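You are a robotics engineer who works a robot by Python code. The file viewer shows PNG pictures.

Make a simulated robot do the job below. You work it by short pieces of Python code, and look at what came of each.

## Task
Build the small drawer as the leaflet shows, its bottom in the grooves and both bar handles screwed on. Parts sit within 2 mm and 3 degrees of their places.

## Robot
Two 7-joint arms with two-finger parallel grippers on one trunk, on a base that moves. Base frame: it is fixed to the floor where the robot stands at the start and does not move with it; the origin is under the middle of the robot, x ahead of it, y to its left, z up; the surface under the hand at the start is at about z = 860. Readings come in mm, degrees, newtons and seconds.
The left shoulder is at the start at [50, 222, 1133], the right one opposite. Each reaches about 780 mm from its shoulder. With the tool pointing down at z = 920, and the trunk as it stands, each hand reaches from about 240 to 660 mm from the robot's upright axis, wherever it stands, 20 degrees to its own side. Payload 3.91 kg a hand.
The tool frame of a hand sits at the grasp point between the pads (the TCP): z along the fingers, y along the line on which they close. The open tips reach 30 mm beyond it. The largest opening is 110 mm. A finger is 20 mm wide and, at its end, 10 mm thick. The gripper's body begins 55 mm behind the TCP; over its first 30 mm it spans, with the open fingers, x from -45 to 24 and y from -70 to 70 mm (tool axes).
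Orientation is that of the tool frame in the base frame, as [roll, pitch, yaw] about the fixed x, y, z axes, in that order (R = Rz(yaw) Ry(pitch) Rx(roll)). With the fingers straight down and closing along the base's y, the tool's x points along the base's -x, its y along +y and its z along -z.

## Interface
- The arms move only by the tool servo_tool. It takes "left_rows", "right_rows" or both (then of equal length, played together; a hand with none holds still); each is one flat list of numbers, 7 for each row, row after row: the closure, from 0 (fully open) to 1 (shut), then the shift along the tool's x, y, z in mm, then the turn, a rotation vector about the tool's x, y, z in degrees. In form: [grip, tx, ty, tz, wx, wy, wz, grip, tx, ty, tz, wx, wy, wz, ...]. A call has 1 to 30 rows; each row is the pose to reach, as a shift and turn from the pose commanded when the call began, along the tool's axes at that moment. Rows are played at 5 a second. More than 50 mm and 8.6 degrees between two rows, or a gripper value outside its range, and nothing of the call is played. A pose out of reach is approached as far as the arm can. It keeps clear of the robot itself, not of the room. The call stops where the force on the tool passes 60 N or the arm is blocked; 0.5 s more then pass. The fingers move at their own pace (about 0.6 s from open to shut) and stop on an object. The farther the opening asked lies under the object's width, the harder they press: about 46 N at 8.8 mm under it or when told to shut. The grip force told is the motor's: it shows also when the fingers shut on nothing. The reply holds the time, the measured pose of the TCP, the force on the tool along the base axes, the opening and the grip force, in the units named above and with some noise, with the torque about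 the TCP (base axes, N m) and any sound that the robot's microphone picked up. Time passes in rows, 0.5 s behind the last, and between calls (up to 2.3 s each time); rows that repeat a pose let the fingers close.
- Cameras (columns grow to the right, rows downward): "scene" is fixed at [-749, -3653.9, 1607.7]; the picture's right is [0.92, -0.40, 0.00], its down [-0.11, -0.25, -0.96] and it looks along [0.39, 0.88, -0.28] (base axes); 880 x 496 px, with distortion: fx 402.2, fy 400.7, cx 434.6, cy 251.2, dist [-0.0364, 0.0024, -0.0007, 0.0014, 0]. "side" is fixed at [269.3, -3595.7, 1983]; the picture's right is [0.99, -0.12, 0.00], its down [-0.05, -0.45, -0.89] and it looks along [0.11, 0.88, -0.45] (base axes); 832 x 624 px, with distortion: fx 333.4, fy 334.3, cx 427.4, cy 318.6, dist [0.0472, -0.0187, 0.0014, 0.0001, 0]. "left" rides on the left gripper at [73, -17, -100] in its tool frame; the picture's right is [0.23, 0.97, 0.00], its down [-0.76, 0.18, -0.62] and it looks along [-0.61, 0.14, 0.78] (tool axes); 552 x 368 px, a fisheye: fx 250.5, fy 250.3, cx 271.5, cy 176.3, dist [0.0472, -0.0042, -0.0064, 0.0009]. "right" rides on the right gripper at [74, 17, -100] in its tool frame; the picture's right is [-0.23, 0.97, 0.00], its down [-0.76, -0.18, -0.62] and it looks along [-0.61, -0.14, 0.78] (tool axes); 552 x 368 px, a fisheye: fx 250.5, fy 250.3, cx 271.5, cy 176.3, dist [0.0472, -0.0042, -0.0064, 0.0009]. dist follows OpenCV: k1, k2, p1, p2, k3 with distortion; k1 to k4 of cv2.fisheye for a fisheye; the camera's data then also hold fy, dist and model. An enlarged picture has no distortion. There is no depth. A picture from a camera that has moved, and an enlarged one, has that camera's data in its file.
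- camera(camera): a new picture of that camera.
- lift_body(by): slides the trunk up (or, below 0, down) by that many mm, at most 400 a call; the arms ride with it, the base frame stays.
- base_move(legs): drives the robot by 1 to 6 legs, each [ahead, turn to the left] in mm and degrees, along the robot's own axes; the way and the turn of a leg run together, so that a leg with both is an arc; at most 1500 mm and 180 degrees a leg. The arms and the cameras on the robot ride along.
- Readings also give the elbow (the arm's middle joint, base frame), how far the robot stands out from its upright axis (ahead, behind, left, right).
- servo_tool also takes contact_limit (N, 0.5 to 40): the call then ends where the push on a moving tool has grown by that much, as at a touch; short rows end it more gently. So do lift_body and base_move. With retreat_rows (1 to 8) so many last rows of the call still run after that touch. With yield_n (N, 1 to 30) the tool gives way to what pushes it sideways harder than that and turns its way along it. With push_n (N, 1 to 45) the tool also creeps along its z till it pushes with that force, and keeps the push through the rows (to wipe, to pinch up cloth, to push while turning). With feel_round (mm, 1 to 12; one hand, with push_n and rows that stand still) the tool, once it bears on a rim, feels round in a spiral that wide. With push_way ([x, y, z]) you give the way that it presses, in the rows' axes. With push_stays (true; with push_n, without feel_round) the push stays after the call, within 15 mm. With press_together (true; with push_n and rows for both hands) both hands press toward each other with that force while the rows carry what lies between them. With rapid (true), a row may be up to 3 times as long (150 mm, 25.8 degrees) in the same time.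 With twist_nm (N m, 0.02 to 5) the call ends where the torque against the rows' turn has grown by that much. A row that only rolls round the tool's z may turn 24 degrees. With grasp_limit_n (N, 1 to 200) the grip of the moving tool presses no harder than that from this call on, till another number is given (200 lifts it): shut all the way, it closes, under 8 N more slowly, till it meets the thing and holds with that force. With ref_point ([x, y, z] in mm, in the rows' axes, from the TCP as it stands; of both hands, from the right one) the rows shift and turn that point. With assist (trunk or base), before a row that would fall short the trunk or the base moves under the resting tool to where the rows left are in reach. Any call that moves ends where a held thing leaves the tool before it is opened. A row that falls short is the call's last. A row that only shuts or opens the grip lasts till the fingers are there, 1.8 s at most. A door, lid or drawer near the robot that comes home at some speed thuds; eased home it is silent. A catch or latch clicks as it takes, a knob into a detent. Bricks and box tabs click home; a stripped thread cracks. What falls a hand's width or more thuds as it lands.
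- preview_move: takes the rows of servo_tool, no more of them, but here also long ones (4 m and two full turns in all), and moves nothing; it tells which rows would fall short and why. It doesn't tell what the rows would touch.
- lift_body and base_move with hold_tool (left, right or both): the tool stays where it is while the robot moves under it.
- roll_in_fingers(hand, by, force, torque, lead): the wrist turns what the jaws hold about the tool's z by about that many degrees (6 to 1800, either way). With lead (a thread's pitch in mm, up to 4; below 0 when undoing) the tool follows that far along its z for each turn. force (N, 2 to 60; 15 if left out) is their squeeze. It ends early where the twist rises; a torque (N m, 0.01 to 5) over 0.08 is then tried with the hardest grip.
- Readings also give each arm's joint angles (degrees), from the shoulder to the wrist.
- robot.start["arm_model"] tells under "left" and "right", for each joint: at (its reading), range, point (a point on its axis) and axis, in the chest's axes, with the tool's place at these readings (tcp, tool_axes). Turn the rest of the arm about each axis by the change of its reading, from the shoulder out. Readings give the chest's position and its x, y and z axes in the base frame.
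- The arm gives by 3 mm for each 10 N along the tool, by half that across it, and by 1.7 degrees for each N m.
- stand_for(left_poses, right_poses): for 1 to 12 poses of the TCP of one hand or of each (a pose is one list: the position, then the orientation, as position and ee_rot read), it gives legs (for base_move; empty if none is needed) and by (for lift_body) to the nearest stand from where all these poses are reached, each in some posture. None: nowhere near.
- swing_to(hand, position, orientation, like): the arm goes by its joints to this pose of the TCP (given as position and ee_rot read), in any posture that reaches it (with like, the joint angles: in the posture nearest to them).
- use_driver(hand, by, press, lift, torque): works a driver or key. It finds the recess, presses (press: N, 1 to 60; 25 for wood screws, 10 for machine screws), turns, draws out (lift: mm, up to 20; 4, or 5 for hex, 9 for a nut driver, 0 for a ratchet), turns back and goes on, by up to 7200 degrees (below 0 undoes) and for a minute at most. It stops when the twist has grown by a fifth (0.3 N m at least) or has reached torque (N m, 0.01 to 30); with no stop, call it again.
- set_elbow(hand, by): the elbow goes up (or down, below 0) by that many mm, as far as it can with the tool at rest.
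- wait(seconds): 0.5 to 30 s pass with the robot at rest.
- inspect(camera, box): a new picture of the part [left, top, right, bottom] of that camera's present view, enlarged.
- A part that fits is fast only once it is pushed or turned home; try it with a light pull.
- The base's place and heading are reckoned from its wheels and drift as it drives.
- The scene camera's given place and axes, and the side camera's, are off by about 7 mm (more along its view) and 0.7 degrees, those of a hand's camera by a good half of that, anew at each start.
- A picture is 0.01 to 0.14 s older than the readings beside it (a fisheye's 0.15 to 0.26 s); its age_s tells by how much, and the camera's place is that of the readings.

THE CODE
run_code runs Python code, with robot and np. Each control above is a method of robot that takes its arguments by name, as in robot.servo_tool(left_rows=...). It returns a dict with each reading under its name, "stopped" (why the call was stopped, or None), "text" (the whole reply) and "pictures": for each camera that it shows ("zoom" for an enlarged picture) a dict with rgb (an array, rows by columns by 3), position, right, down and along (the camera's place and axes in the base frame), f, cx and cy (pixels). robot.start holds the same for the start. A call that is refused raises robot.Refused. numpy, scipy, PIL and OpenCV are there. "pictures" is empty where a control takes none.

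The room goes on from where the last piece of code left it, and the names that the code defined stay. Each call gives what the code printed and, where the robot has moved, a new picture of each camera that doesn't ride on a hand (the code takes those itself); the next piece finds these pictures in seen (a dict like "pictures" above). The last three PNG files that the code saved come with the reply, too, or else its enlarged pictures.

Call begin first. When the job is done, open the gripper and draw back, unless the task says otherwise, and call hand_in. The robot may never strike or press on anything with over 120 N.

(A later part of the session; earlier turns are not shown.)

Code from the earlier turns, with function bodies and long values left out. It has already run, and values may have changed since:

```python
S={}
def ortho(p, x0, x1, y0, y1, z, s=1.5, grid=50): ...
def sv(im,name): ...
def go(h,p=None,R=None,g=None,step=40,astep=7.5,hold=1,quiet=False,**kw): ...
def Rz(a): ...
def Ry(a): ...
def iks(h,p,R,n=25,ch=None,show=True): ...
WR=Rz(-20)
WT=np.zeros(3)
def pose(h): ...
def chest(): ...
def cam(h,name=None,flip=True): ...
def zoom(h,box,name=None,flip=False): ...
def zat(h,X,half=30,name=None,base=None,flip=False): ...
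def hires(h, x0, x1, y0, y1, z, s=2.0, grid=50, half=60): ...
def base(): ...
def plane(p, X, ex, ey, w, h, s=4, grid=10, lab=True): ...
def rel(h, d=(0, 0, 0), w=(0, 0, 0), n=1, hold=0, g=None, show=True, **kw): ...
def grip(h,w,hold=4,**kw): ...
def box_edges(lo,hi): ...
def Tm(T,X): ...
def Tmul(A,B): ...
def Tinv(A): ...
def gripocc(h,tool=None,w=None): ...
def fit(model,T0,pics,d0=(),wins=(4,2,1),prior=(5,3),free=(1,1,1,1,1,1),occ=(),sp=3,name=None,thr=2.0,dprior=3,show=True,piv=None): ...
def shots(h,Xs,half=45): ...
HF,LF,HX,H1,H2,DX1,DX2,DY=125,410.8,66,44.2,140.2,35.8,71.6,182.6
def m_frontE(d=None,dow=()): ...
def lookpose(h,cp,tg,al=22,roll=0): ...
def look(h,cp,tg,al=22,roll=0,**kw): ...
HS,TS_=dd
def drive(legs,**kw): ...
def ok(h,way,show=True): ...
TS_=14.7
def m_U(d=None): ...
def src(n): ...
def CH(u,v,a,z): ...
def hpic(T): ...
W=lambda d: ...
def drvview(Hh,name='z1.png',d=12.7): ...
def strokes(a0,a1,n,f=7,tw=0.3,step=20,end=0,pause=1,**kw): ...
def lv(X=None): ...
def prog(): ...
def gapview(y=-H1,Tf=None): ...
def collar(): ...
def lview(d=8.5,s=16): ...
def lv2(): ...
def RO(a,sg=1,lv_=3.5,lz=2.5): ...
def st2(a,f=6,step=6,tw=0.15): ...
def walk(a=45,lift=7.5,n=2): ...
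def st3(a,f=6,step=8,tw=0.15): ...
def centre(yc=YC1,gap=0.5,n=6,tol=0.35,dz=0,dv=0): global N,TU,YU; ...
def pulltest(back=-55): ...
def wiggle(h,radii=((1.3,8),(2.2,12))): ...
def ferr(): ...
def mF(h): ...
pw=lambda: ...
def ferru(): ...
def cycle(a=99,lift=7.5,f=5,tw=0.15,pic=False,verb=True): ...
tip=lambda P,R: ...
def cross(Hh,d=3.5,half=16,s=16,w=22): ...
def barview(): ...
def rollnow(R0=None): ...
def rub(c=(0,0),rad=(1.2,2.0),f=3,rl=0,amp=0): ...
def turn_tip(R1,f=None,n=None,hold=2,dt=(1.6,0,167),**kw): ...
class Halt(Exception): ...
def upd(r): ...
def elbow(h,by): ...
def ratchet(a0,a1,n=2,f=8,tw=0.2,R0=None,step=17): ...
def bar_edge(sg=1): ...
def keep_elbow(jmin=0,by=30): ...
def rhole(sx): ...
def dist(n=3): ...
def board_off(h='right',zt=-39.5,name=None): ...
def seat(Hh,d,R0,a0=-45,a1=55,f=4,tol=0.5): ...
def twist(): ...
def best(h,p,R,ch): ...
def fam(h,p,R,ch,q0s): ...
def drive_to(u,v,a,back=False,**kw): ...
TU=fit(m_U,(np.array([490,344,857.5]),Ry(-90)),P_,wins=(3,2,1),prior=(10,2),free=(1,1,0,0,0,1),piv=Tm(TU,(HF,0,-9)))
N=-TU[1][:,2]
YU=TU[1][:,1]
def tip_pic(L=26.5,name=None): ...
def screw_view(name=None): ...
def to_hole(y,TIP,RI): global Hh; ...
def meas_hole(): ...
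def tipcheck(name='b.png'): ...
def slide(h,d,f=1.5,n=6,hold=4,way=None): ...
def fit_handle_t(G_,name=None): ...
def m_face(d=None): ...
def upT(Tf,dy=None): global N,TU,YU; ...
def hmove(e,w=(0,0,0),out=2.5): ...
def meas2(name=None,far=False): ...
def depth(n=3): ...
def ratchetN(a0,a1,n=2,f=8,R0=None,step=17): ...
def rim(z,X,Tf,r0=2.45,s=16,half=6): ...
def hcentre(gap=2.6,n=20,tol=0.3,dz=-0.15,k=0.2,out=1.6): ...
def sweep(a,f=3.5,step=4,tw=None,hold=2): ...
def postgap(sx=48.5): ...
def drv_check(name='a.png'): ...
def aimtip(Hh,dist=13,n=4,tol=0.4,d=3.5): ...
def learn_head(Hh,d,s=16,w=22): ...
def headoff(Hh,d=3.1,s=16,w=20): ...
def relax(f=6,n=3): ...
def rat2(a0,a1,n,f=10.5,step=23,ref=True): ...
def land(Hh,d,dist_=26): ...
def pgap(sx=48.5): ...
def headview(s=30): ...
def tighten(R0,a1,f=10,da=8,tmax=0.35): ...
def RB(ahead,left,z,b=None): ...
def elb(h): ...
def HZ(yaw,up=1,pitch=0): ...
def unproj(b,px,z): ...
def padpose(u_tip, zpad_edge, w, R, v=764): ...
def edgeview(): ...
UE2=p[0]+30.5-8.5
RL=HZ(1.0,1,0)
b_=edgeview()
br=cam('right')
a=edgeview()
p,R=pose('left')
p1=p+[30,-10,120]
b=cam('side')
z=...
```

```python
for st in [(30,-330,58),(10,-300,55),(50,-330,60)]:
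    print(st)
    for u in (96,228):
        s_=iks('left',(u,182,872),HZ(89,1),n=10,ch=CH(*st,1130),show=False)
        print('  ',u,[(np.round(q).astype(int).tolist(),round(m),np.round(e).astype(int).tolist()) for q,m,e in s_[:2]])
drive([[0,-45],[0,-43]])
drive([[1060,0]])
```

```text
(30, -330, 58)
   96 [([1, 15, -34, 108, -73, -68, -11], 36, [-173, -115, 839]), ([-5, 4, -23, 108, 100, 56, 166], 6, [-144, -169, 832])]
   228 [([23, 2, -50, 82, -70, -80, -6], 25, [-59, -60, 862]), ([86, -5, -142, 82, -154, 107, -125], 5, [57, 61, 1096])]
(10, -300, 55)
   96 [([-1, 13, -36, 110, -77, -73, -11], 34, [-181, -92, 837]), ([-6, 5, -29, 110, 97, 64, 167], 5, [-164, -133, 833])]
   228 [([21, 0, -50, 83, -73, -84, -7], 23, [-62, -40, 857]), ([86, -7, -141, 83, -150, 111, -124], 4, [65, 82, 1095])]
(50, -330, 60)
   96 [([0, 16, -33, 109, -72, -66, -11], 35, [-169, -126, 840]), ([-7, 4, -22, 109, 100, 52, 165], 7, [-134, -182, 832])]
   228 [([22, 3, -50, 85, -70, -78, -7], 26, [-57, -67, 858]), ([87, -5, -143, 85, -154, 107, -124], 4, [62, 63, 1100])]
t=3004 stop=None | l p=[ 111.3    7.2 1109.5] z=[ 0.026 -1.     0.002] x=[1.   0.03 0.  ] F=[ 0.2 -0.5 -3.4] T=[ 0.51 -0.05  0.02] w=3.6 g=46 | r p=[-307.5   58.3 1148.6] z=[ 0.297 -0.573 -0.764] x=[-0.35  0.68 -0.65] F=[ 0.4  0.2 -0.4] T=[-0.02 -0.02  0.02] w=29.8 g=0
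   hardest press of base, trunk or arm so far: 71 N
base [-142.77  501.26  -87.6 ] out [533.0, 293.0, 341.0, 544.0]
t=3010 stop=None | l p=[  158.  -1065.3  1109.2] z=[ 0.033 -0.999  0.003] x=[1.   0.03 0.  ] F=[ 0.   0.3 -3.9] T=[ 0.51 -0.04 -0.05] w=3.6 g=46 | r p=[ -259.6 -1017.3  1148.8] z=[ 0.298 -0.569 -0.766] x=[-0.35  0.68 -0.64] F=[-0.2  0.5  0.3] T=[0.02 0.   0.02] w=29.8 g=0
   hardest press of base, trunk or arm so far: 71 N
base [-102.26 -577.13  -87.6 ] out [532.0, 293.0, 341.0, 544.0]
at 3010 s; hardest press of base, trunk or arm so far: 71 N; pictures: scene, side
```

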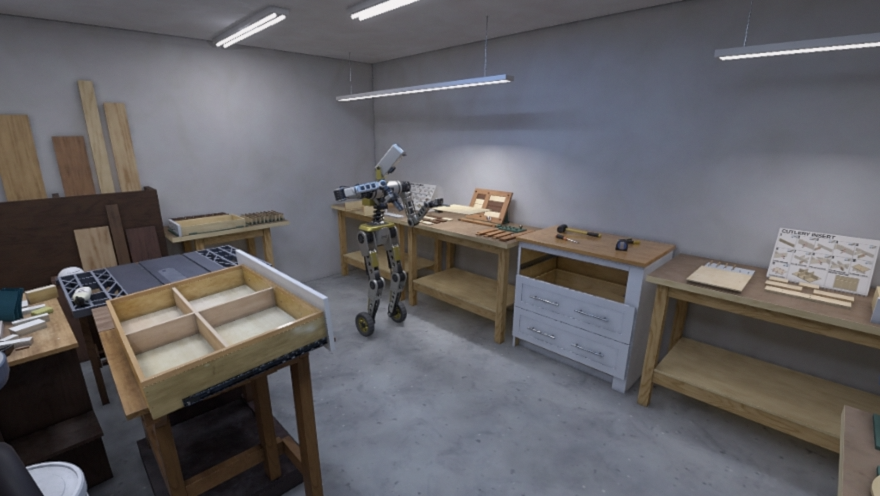

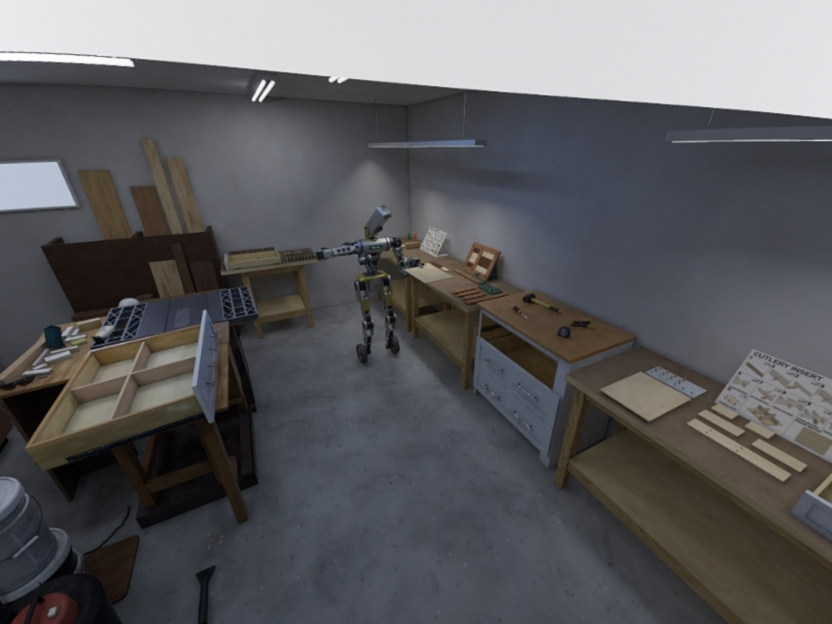

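```python
drive([[0,-106],[0,-104]])
drive_to(45,-325,60)
cam('right','a.png')
```

```text
t=3019 stop=None | l p=[ -66.6  -18.6 1107.7] z=[ 0.492  0.87  -0.002] x=[-0.87  0.49  0.01] F=[-0.3  0.3 -3. ] T=[-0.42  0.32  0.  ] w=3.6 g=46 | r p=[ 266.5 -277.8 1147.5] z=[ 0.041  0.643 -0.765] x=[-0.05 -0.76 -0.64] F=[0.3 0.3 0.1] T=[-0.03  0.01  0.01] w=29.8 g=0
   hardest press of base, trunk or arm so far: 71 N
base [-101.05 -572.36   61.5 ] out [533.0, 293.0, 343.0, 544.0]
t=3022 stop=None | l p=[  96.2  228.4 1107.3] z=[ 0.512  0.859 -0.002] x=[-0.86  0.51  0.01] F=[-0.4 -0.4 -3.3] T=[-0.37  0.27 -0.01] w=3.6 g=46 | r p=[ 421.5  -36.  1148.9] z=[ 0.056  0.642 -0.765] x=[-0.07 -0.76 -0.64] F=[-0.3  1.  -0.8] T=[0.02 0.02 0.  ] w=29.8 g=0
   hardest press of base, trunk or arm so far: 71 N
base [  47.03 -326.9    60.  ] out [532.0, 293.0, 343.0, 544.0]
at 3022 s; hardest press of base, trunk or arm so far: 71 N; pictures: scene, side, a.png
```

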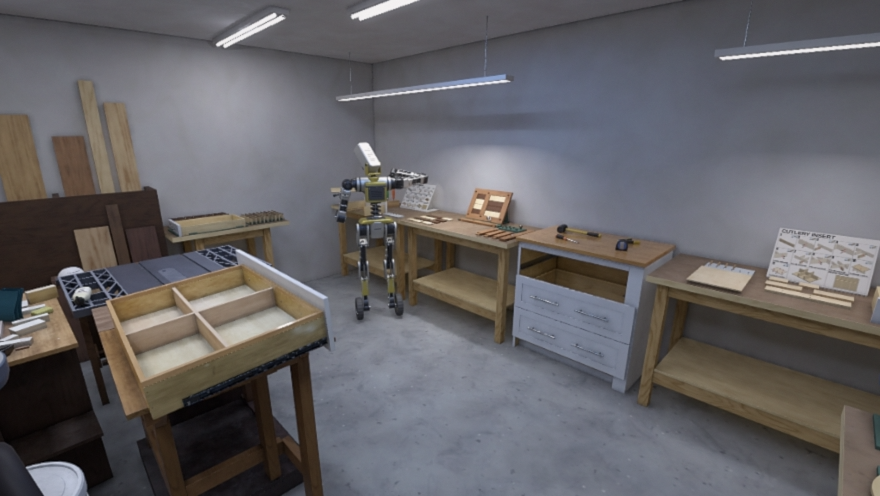

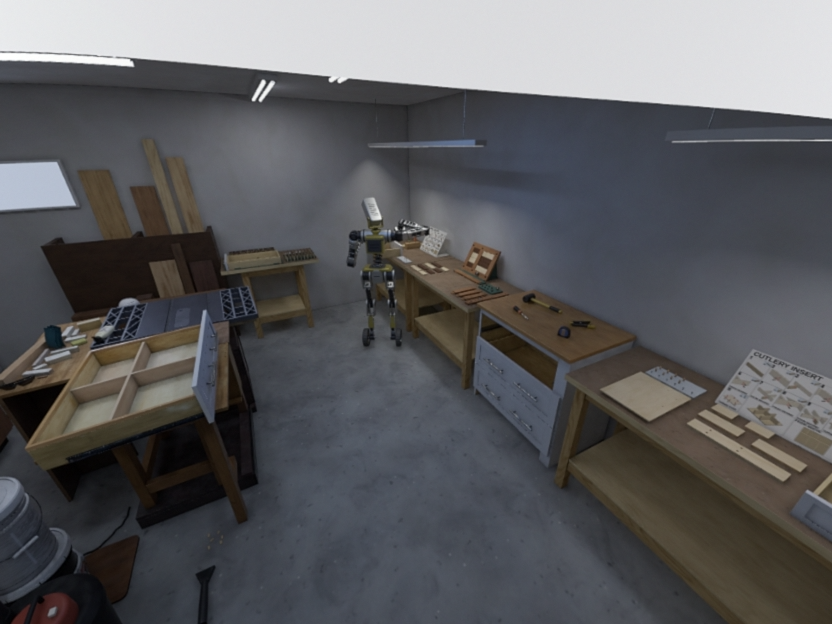

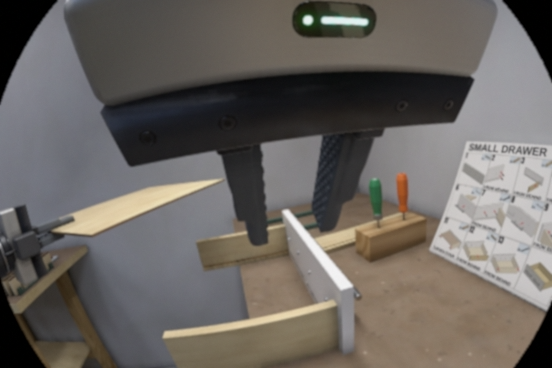

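```python
RL=HZ(89,1); p1=np.array([50,185,1040.])
print(ok('left',[(p1,RL),(np.array([50,185,965.]),RL)]))
go('left',p1,RL,step=20,astep=4,hold=0,quiet=True); go('left',(50,185,965),RL,step=20); print(S['left_joint angles'])
p,R=pose('right'); go('right',p+[-100,60,90],R,quiet=True)
upd(robot.lift_body(by=-85.)); print(pose('left')[0],pose('right')[0],chest()[0])
p,R=lookpose('right',(270,90,1200),(270,330,872),al=18); print(p)
if ok('right',[(p,R)]): look('right',(270,90,1200),(270,330,872),al=18)
b=cam('right','a.png'); sv(hires('right',-120,560,100,600,872,s=1.6,grid=50,half=80),'b.png'); print(S['right_joint angles'])
```

```text
every row is in reach
True
t=3027 stop=None | l p=[ 48.9 185.  967.1] z=[ 0.019  1.    -0.003] x=[-1.    0.02  0.01] F=[ 0.3  0.5 -2.9] T=[-0.47  0.05  0.  ] w=3.6 g=46
   hardest press of base, trunk or arm so far: 71 N
[-14.7, -0.3, -11.8, 116.7, -78.6, -41.2, -19.5]
[ 49.06 183.91 883.2 ] [ 318.87   21.75 1153.2 ] [  49.36 -323.71 1135.2 ]
[ 287.    191.52 1128.1 ]
every row is in reach
[106.8, -3.0, -81.8, 47.1, -89.1, 89.6, -158.5]
at 3032 s; hardest press of base, trunk or arm so far: 71 N; pictures: scene, side, a.png, b.png
```

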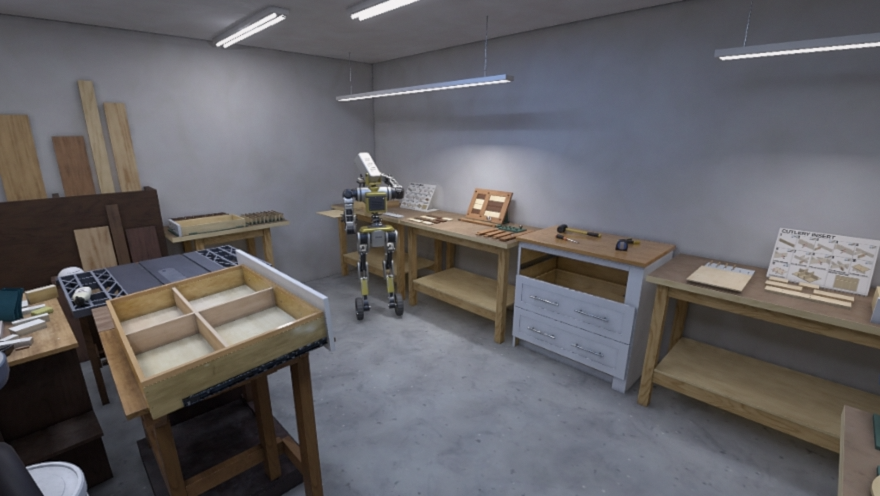

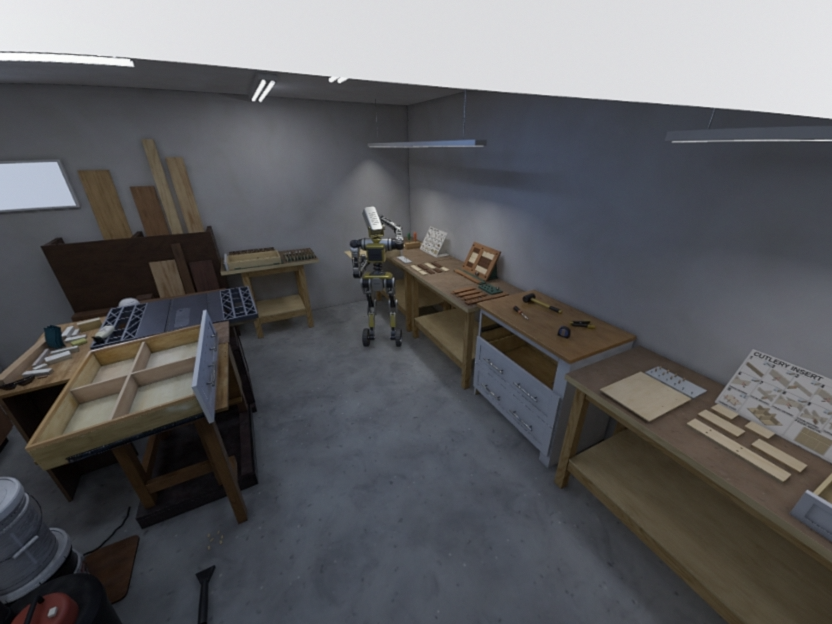

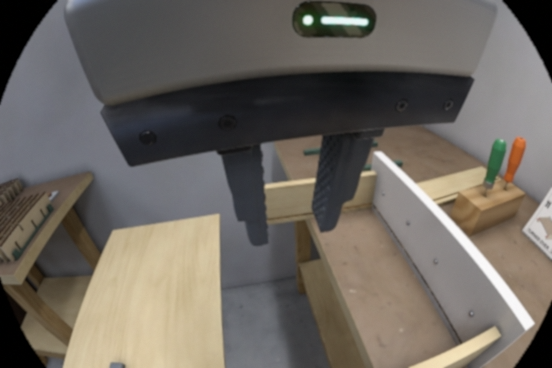

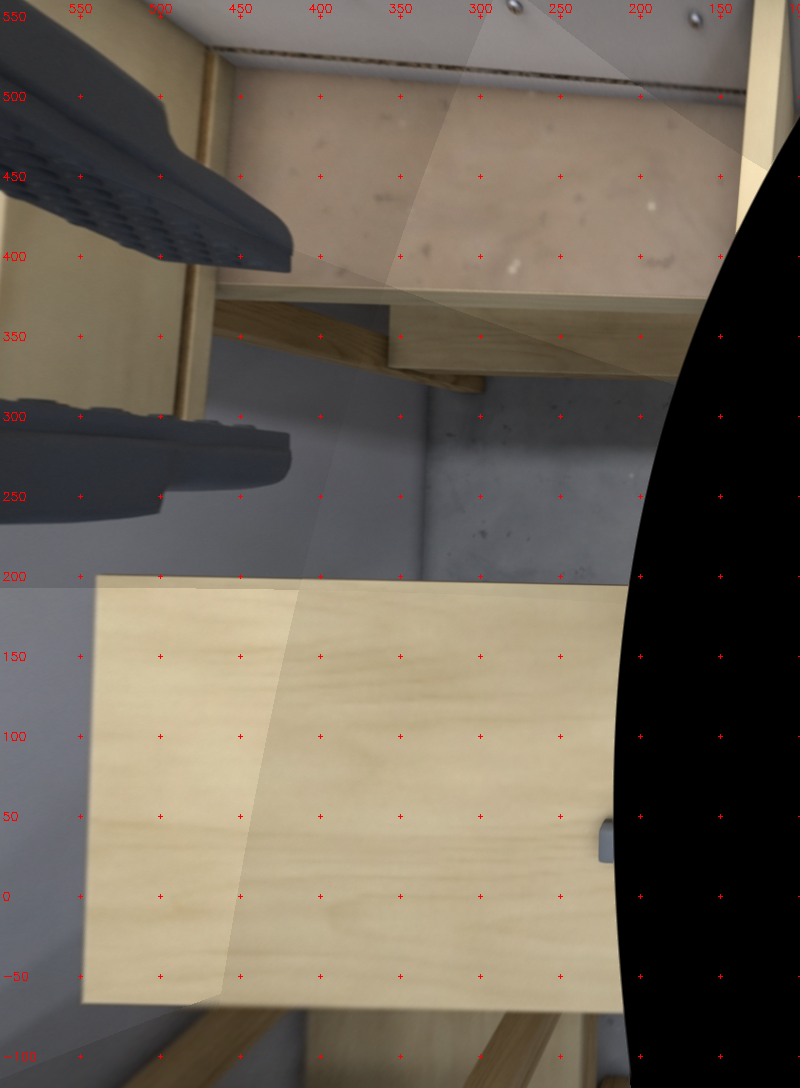

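```python
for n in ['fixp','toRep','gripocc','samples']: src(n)
RU=Ry(-90)
T0=(np.array([516,294,858.7]),Rz(-4.8)@RU)
pts=[Tm(T0,x) for x in [(60,182,0),(60,-100,0),(40,182,120),(100,0,0)]]
P_=shots('right',pts,70)
p,R=lookpose('right',(180,-20,1120),(330,200,880),al=14)
if ok('right',[(p,R)]): look('right',(180,-20,1120),(330,200,880),al=14)
cam('right','a.png')
P_+=shots('right',[Tm(T0,x) for x in [(40,-182,230),(60,-182,20),(40,182,230),(60,150,0)]],60)
TU_=fit(m_U,T0,P_,free=(1,1,0,0,0,1),wins=(8,4,2,1),name='b.png'); print(TU_[0],np.degrees(np.arctan2(-TU_[1][1,2],-TU_[1][0,2])))
```

```text
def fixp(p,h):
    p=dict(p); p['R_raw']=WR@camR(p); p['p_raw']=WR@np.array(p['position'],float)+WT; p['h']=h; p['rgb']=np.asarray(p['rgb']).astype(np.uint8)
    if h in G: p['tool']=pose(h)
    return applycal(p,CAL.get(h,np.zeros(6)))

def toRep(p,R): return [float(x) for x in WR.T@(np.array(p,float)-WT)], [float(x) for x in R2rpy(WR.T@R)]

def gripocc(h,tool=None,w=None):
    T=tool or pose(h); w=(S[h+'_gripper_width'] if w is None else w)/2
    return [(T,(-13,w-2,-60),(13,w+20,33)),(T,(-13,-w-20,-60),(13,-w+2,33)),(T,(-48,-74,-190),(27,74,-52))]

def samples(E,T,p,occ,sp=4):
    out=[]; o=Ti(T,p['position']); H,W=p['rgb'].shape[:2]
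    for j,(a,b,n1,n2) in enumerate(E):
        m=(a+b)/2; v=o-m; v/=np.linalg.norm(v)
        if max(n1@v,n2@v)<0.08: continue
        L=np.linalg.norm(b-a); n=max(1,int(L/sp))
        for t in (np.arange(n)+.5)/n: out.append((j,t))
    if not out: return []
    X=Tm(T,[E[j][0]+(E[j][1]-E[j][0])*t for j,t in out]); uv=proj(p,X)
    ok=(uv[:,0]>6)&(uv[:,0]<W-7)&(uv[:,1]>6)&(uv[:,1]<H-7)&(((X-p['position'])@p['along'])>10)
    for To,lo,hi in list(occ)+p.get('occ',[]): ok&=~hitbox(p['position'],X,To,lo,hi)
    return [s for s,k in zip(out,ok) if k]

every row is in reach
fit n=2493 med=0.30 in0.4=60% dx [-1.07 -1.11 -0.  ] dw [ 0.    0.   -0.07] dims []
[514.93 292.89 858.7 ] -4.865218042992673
at 3034 s; hardest press of base, trunk or arm so far: 71 N; pictures: scene, side, a.png, b.png
```

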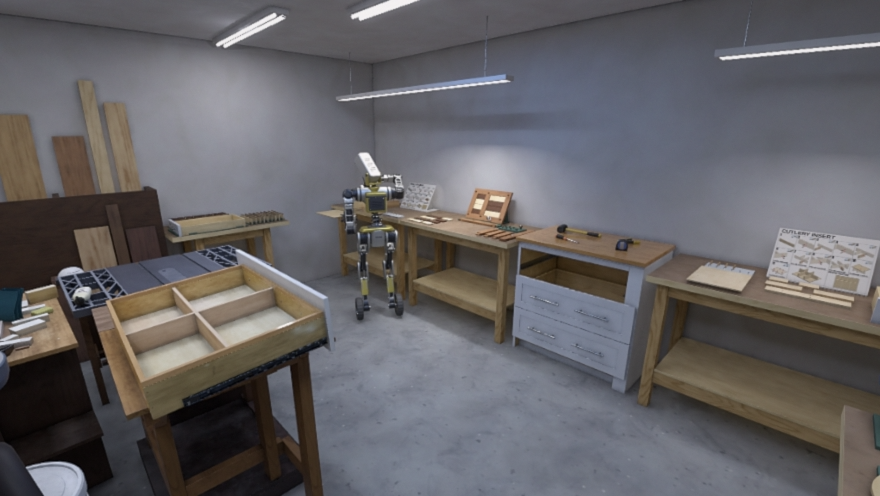

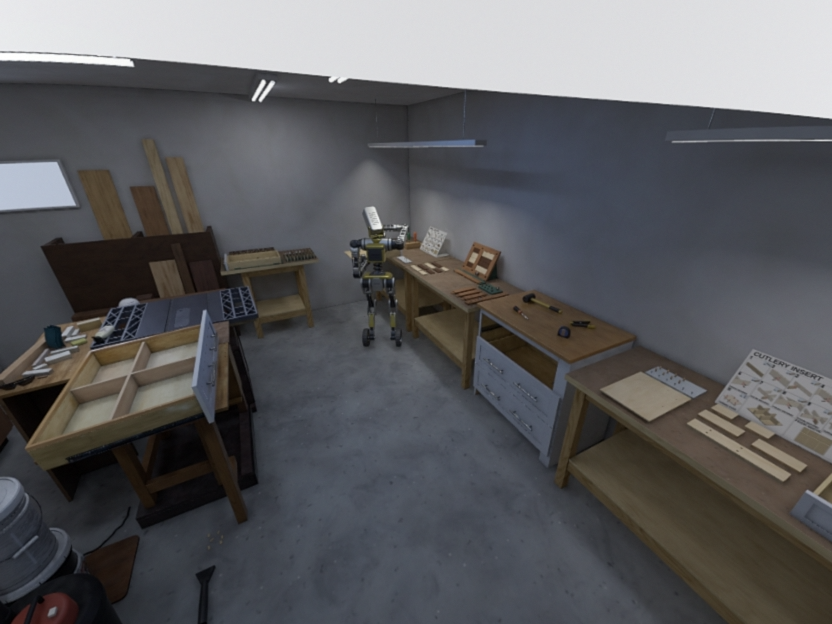

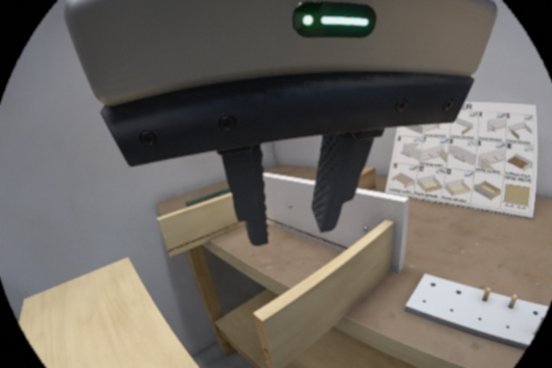

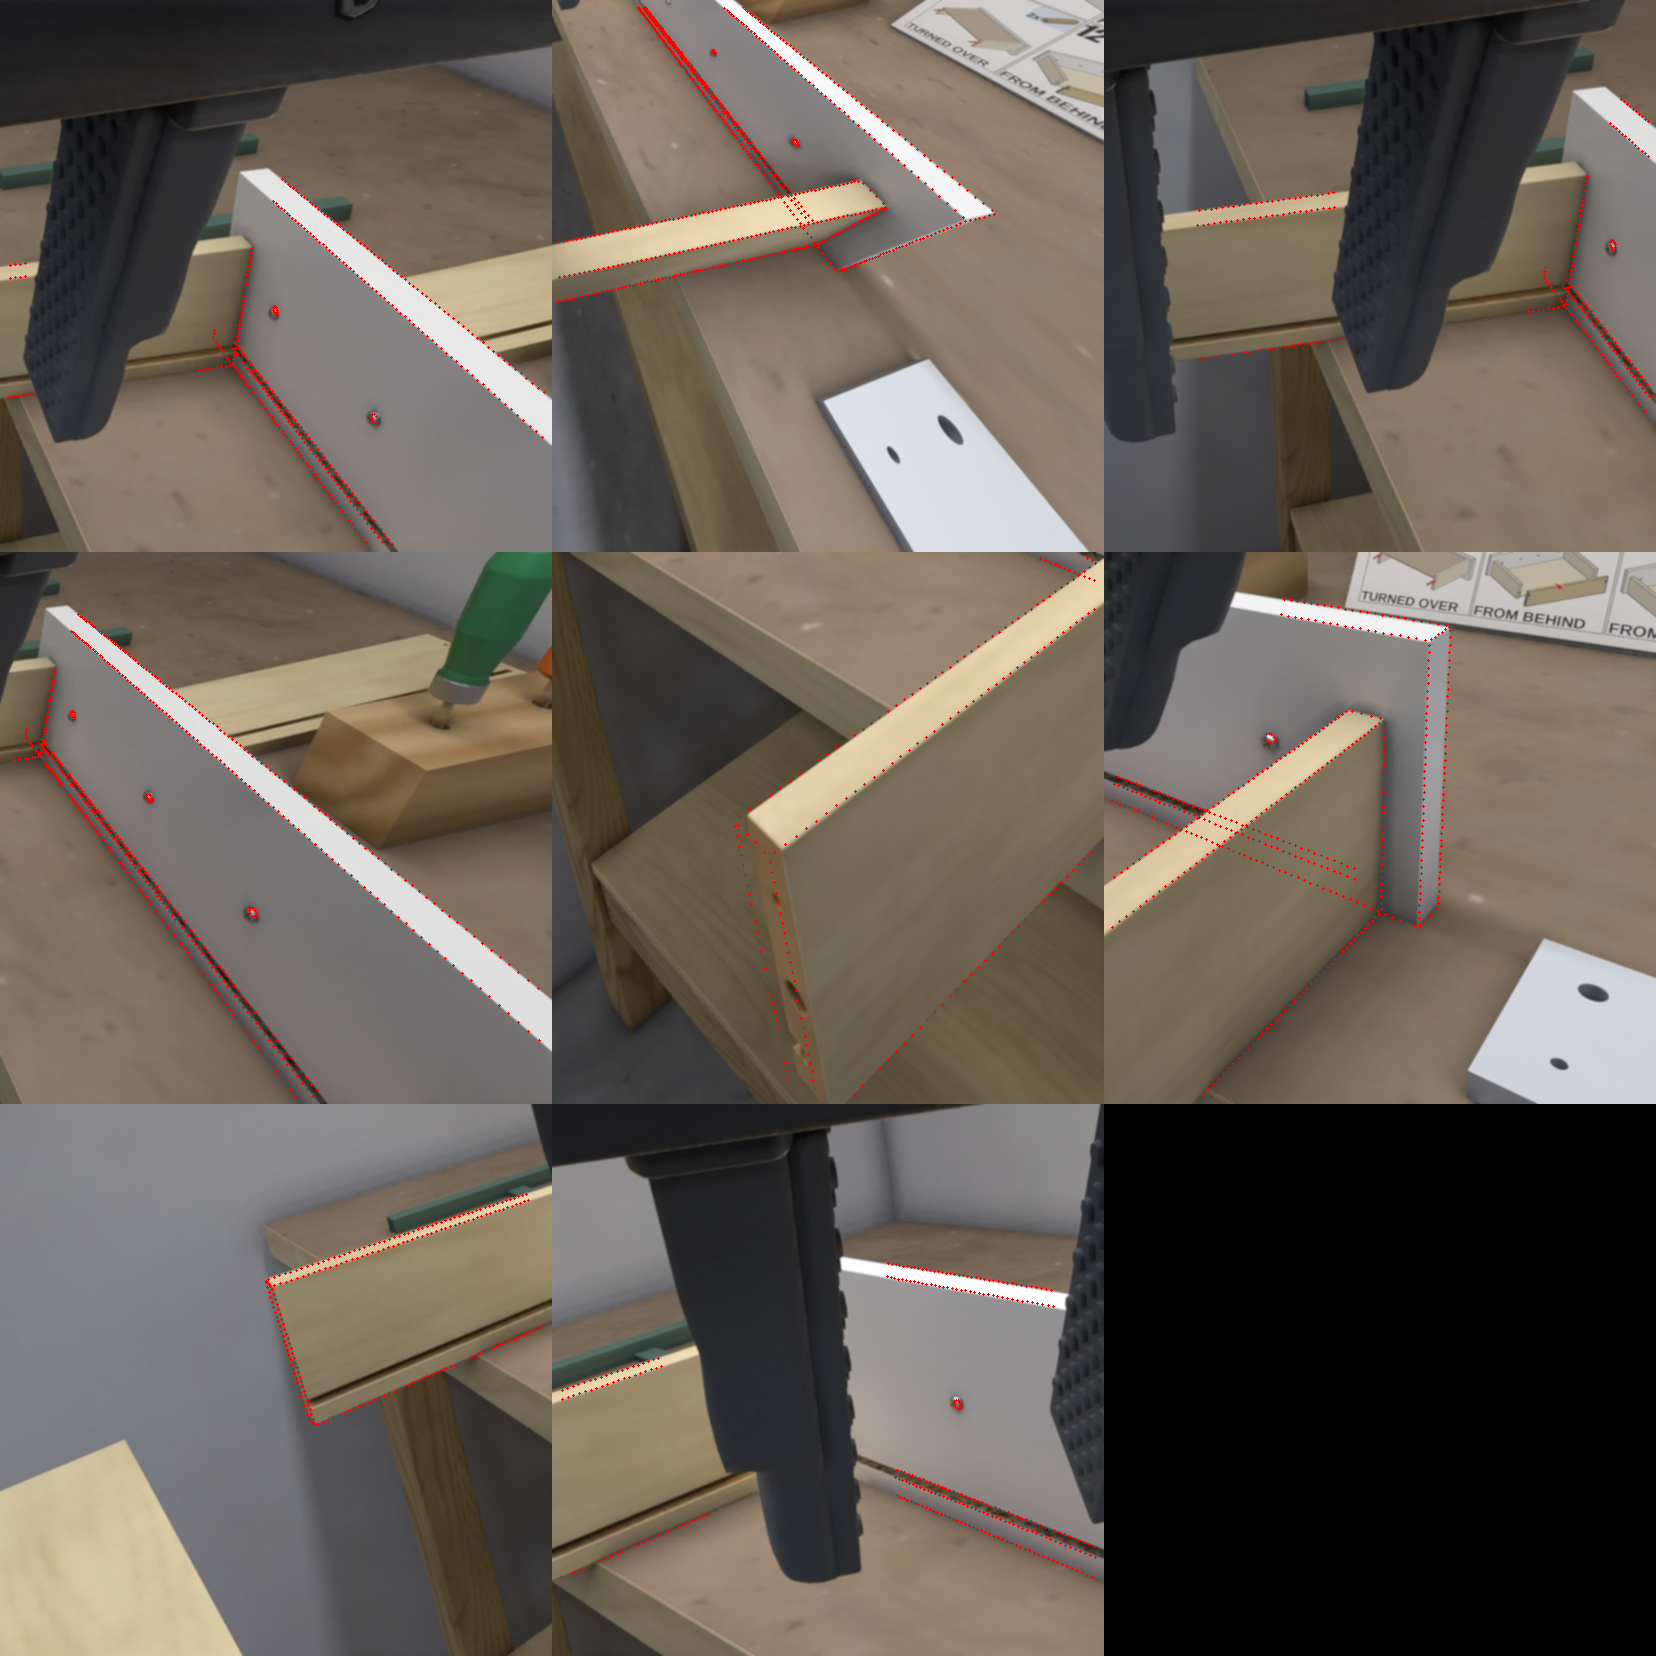

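```python
def m_U2(d):
    E=m_frontE()
    for y,L in((-DY,d[0]),(DY,d[1])): E+=box_edges((0,y-TS_/2,0),(HS,y+TS_/2,L))
    return E
TU_,dd=fit(m_U2,TU_,P_,d0=(242,243),free=(1,1,1,0,0,1),wins=(4,2,1),dprior=8)
def rereg(Tm_,p_new=(494,340)):
    global WR,WT,TU,N,YU
    yaw=np.degrees(np.arctan2(-Tm_[1][1,2],-Tm_[1][0,2])); D=Rz(-yaw); d=np.array([p_new[0],p_new[1],Tm_[0][2]])-D@Tm_[0]
    WR=D@WR; WT=D@WT+d; TU=(D@Tm_[0]+d,D@Tm_[1]); N=-TU[1][:,2]; YU=TU[1][:,1]; print('rereg yaw %.2f'%yaw,'TU',TU[0],'base',base())
rereg(TU_); print(pose('left'),pose('right')[0],N,YU)
```

```text
fit n=2562 med=0.24 in0.4=68% dx [ 0.87  0.67 -0.83] dw [-0.    0.    0.03] dims [242.7  245.27]
rereg yaw -4.84 TU [494.   340.   857.87] base [  79.42 -317.42   64.84]
(array([ 38.09, 192.23, 883.3 ]), array([[-1.  ,  0.  , -0.06],
       [-0.06,  0.  ,  1.  ],
       [ 0.  ,  1.  ,  0.  ]])) [ 257.57   93.38 1077.2 ] [ 1.  0. -0.] [0. 1. 0.]
at 3034 s; hardest press of base, trunk or arm so far: 71 N; pictures: none, as the robot has not moved
```

```python
RL=HZ(90,1)
go('left',(78,180,873),RL,step=10,astep=2,hold=2); print(S['left_joint angles'])
def m_pan(d): return box_edges((-d[0]/2,-1.9,0),(d[0]/2,1.9,d[1]))
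TP0=Tmul(pose('left'),(np.array([-16.5,0,-20.]),np.eye(3)))
def pshots(half=60): return shots('right',[Tm(TP0,x) for x in [(-128,0,20),(-128,0,340),(128,0,340),(128,0,30),(-128,0,180)]],half)
p,R=lookpose('right',(190,10,1150),(130,280,872),al=14)
if ok('right',[(p,R)]): look('right',(190,10,1150),(130,280,872),al=14)
cam('right','a.png'); PP=pshots()
TP,dp=fit(m_pan,TP0,PP,d0=(256,362),free=(1,1,1,1,1,1),wins=(6,3,1.5),name='b.png',occ=gripocc('left'),prior=(3,1))
print(Tmul(Tinv(pose('left')),TP))
cam('left','c.png',flip=False)
```

```text
t=3035 stop=None | l p=[ 77.6 180.1 872.5] z=[-0.001  1.    -0.002] x=[-1. -0.  0.] F=[ 0.6 -0.3 -3. ] T=[-0.54  0.07  0.01] w=3.6 g=46
   hardest press of base, trunk or arm so far: 71 N
[-12.5, 2.2, -19.5, 113.1, -81.4, -45.4, -15.1]
every row is in reach
fit n=489 med=0.03 in0.4=100% dx [ 2.82  2.95 -0.09] dw [-0.04  0.37 -0.13] dims [257.25 360.71]
(array([-19.32,   0.02, -17.05]), array([[ 1.  , -0.01, -0.  ],
       [ 0.01,  1.  , -0.  ],
       [ 0.  ,  0.  ,  1.  ]]))
at 3037 s; hardest press of base, trunk or arm so far: 71 N; pictures: scene, side, a.png, b.png, c.png
```

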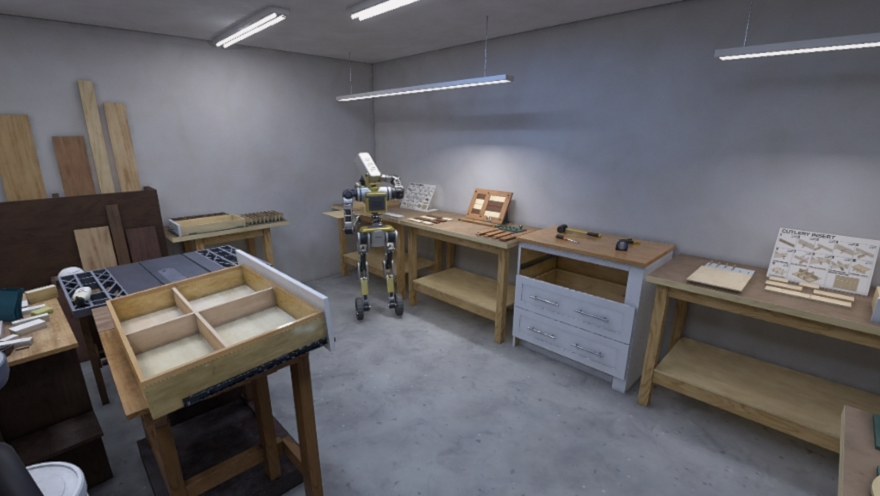

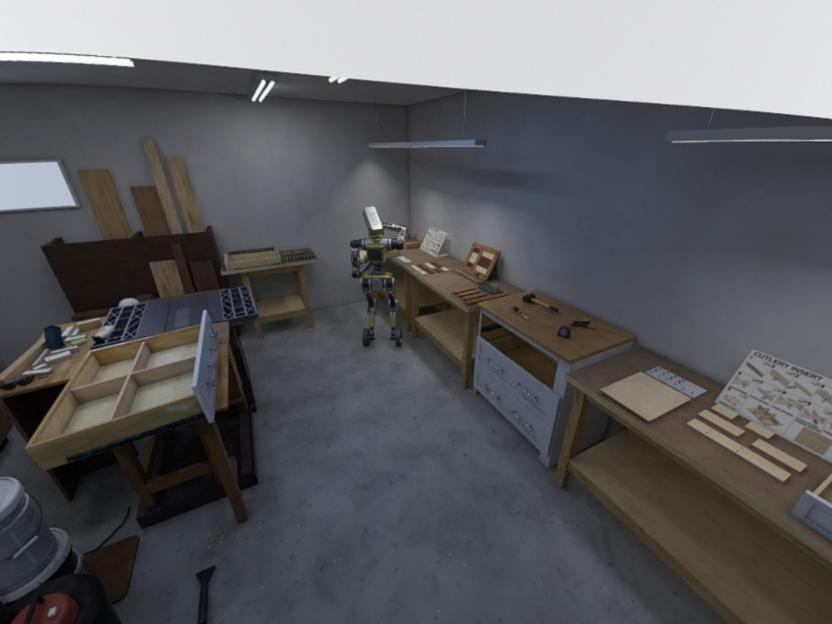

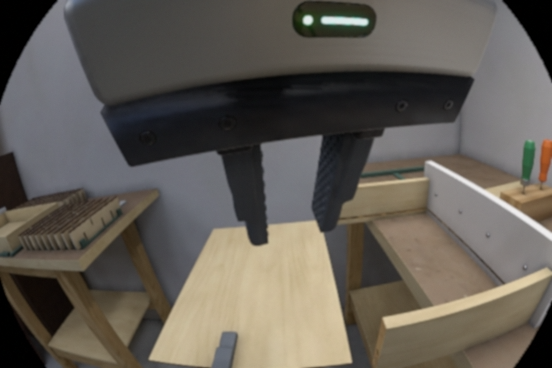

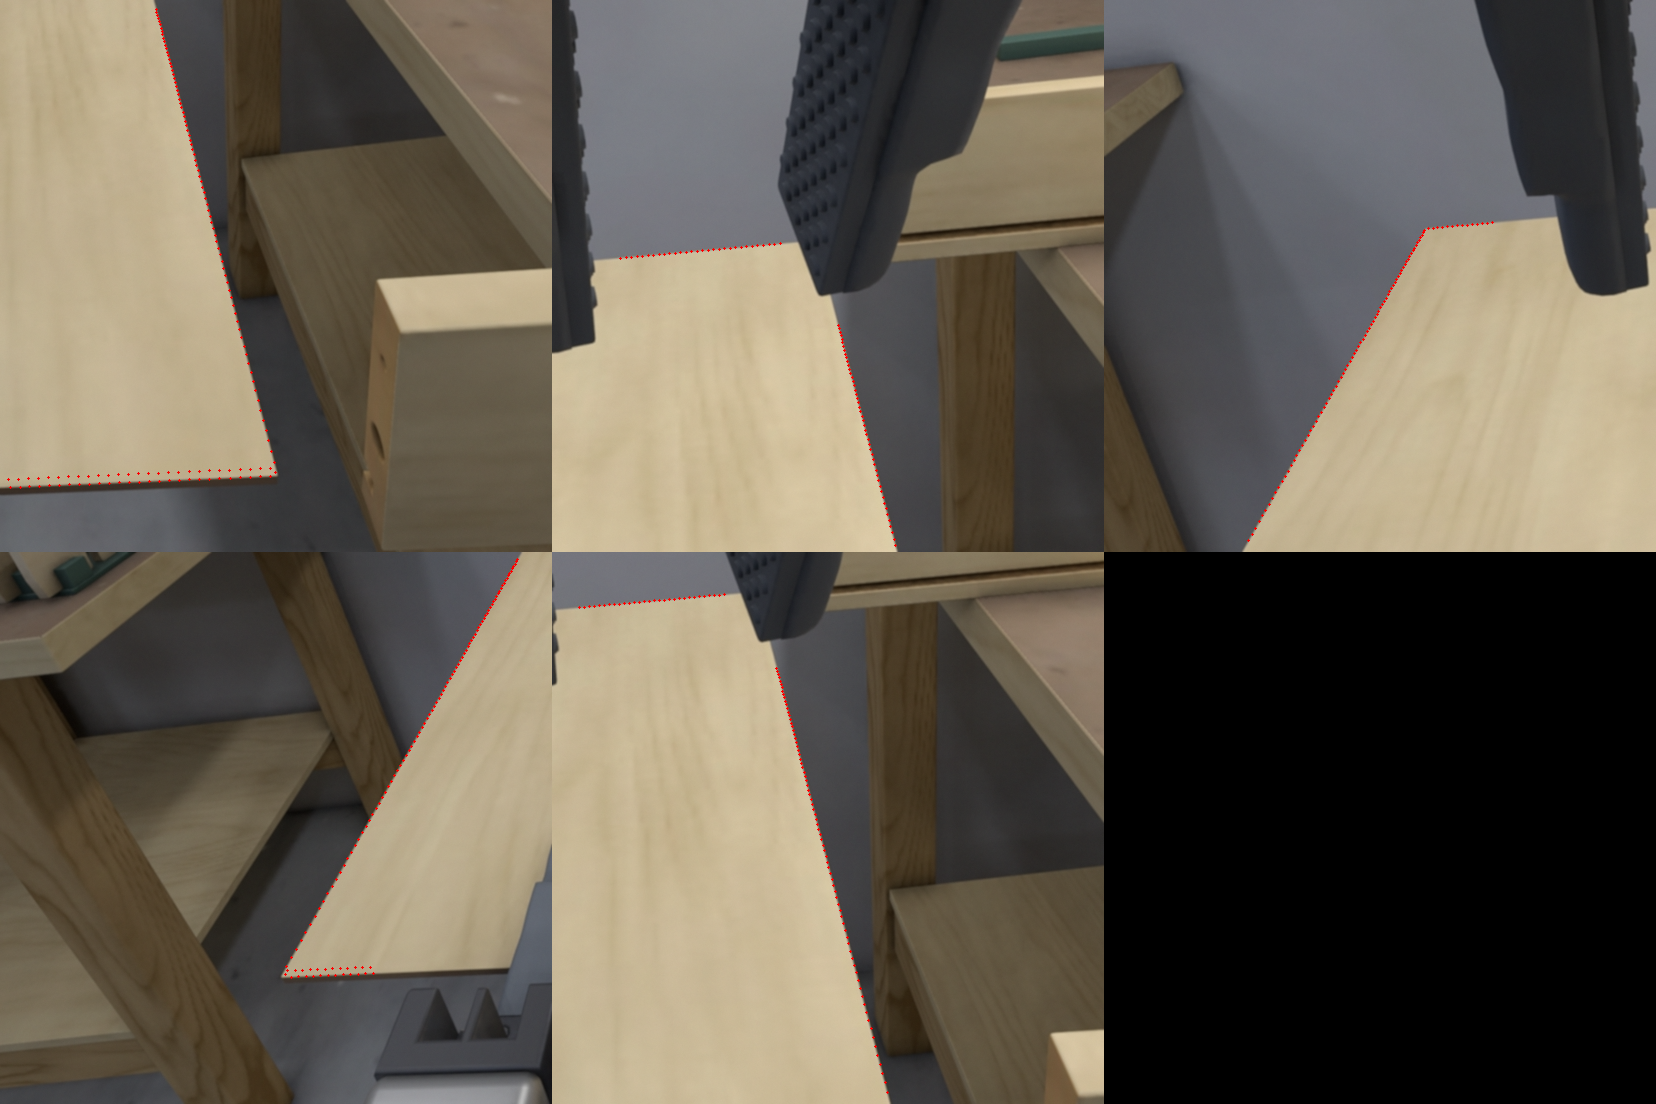

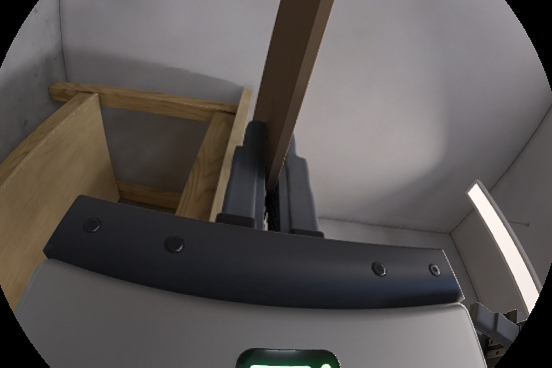

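```python
PH=(np.array([-19.3,0,-19.5]),np.eye(3)); PWd,PLn=257.2,362.8
CF=np.array([-19.3-PWd/2,0,-19.5+PLn]); CN=np.array([-19.3-PWd/2,0,-19.5])
p,R=lookpose('right',(135,0,1005),(249,230,880),al=10); print(p)
if ok('right',[(p,R)]): go('right',p,R,g=1.0,hold=3)
ZG=TU[0][2]+13.65
R2=HZ(88,1)
# far corner 5 mm behind the far end face, 3 mm short of the groove floor
pf=np.array([249-5,340+181.75-3,ZG]); p2=pf-R2@CF; print(p2)
go('left',p2,R2,step=6,astep=1,hold=3)
def cviews(s=14):
    b=cam('right'); Xf=np.array([249,340+178,ZG]); Xn=np.array([250,340-178,ZG])
    zf=zat('right',Xf,30,base=b); zn=zat('right',Xn,30,base=b)
    cviews.z=(zf,zn)
    return np.hstack([plane(zf,np.array([249,340+175.25,ZG]),(1,0,0),(0,0,-1),44,30,s,2),plane(zn,np.array([250,340-178,ZG]),(0,-1,0),(0,0,-1),44,30,s,2)])
cam('right','a.png'); sv(cviews(),'b.png'); sv(np.hstack([z['rgb'][::-1,::-1] for z in cviews.z]),'c.png')
```

```text
[ 205.48  103.91 1006.17]
every row is in reach
t=3039 stop=None | r p=[ 206.9  104.4 1008.4] z=[ 0.349  0.729 -0.589] x=[-0.26 -0.53 -0.81] F=[-0.4 -0.5 -0.6] T=[ 0.    0.01 -0.03] w=0.0 g=36
   hardest press of base, trunk or arm so far: 71 N
[ 84.21 180.82 871.52]
t=3040 stop=None | l p=[ 84.6 180.9 871.7] z=[0.036 0.999 0.   ] x=[-1.    0.04  0.01] F=[-0.4 -0.5 -3.8] T=[-0.5   0.05 -0.02] w=3.6 g=46
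   hardest press of base, trunk or arm so far: 71 N
at 3040 s; hardest press of base, trunk or arm so far: 71 N; pictures: scene, side, a.png, b.png, c.png
```

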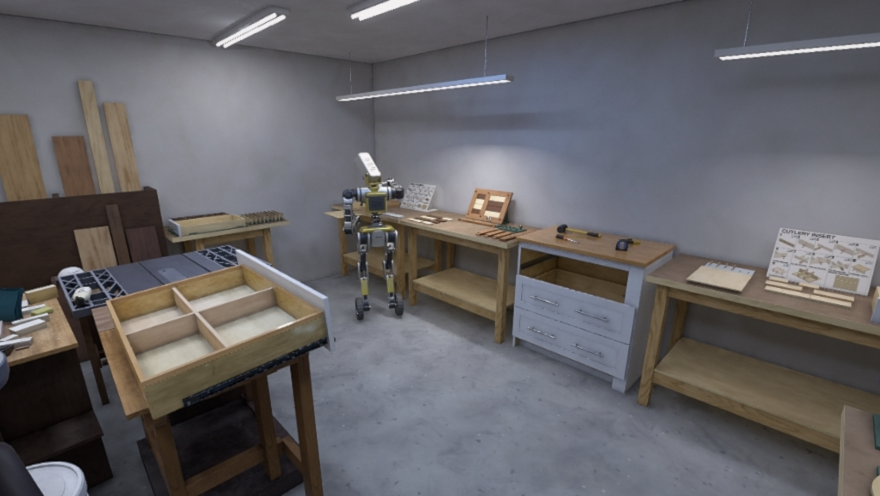

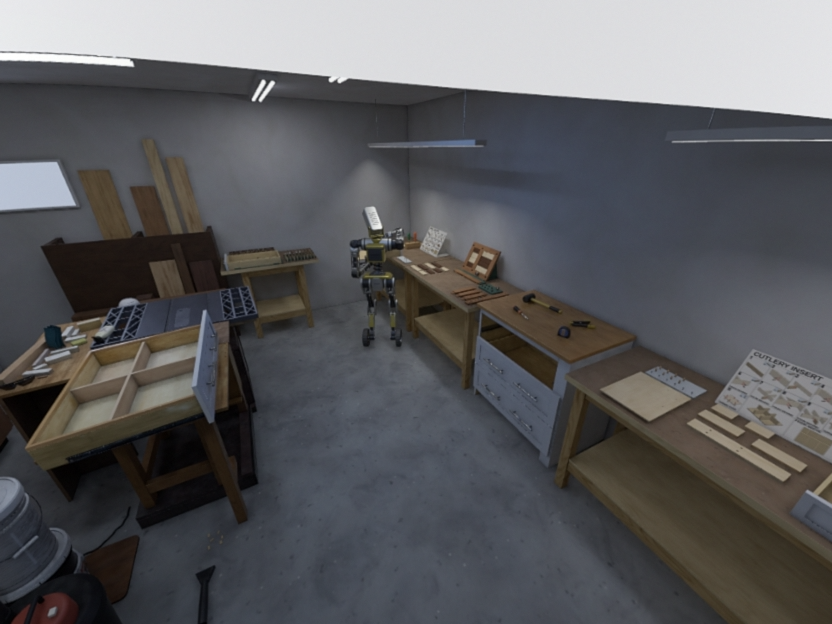

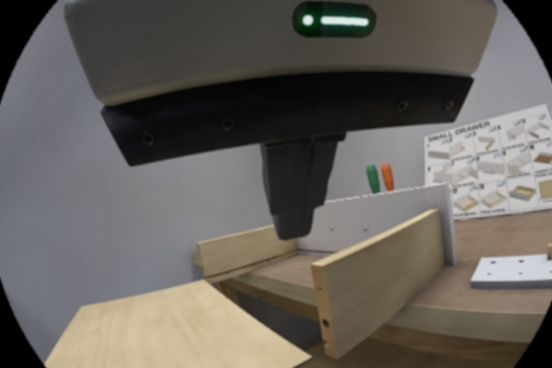

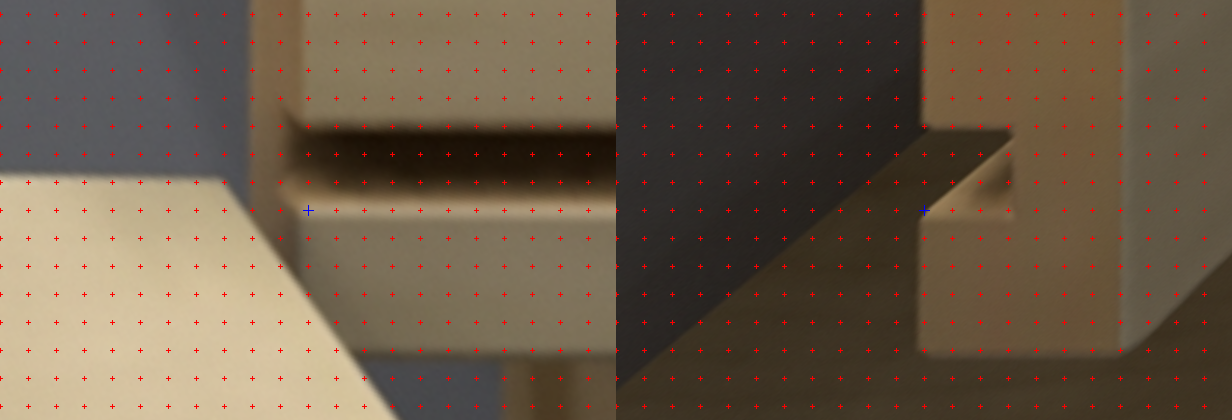

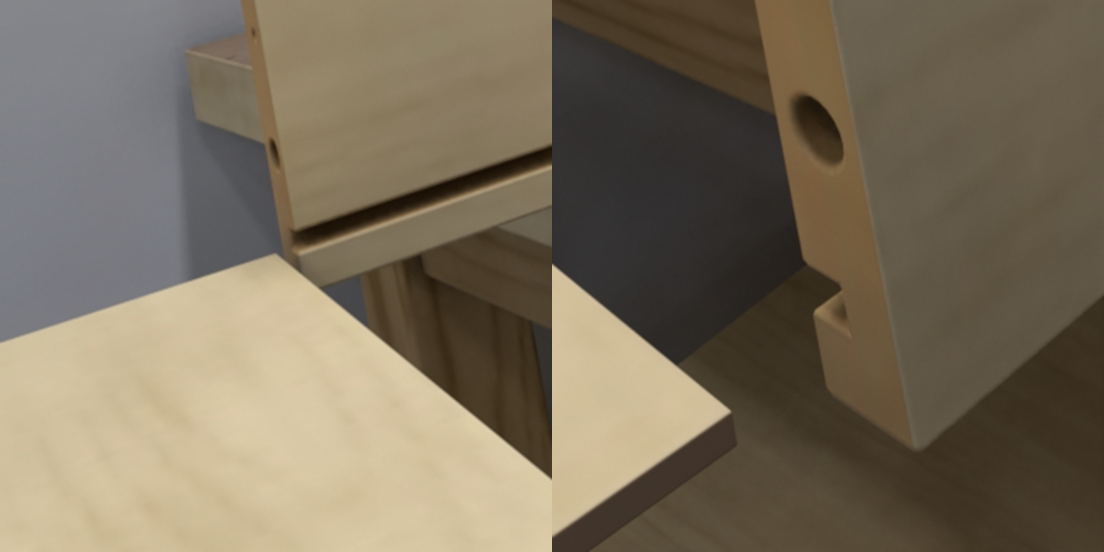

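```python
ZG=ZG+2.6
def cviews(s=14,gapn=0):
    b=cam('right'); Xf=np.array([249,340+178,ZG]); Xn=np.array([250-gapn,340-178,ZG])
    zf=zat('right',Xf,30,base=b); zn=zat('right',Xn,34,base=b); cviews.z=(zf,zn)
    return np.hstack([plane(zf,np.array([249,340+175.25,ZG]),(1,0,0),(0,0,-1),44,30,s,2),plane(zn,Xn,(0,-1,0),(0,0,-1),44,30,s,2)])
rel('left',(2.7,0,3.1),n=2,hold=3)
sv(cviews(gapn=14.5),'b.png'); sv(np.hstack([z['rgb'][::-1,::-1] for z in cviews.z]),'c.png')
```

```text
t=3041 stop=None | l p=[ 88.2 181.1 874.4] z=[0.036 0.999 0.   ] x=[-1.    0.04  0.  ] F=[ 0.3  0.3 -3. ] T=[-0.48  0.04  0.  ] w=3.6 g=46
   hardest press of base, trunk or arm so far: 71 N
at 3041 s; hardest press of base, trunk or arm so far: 71 N; pictures: scene, side, b.png, c.png
```

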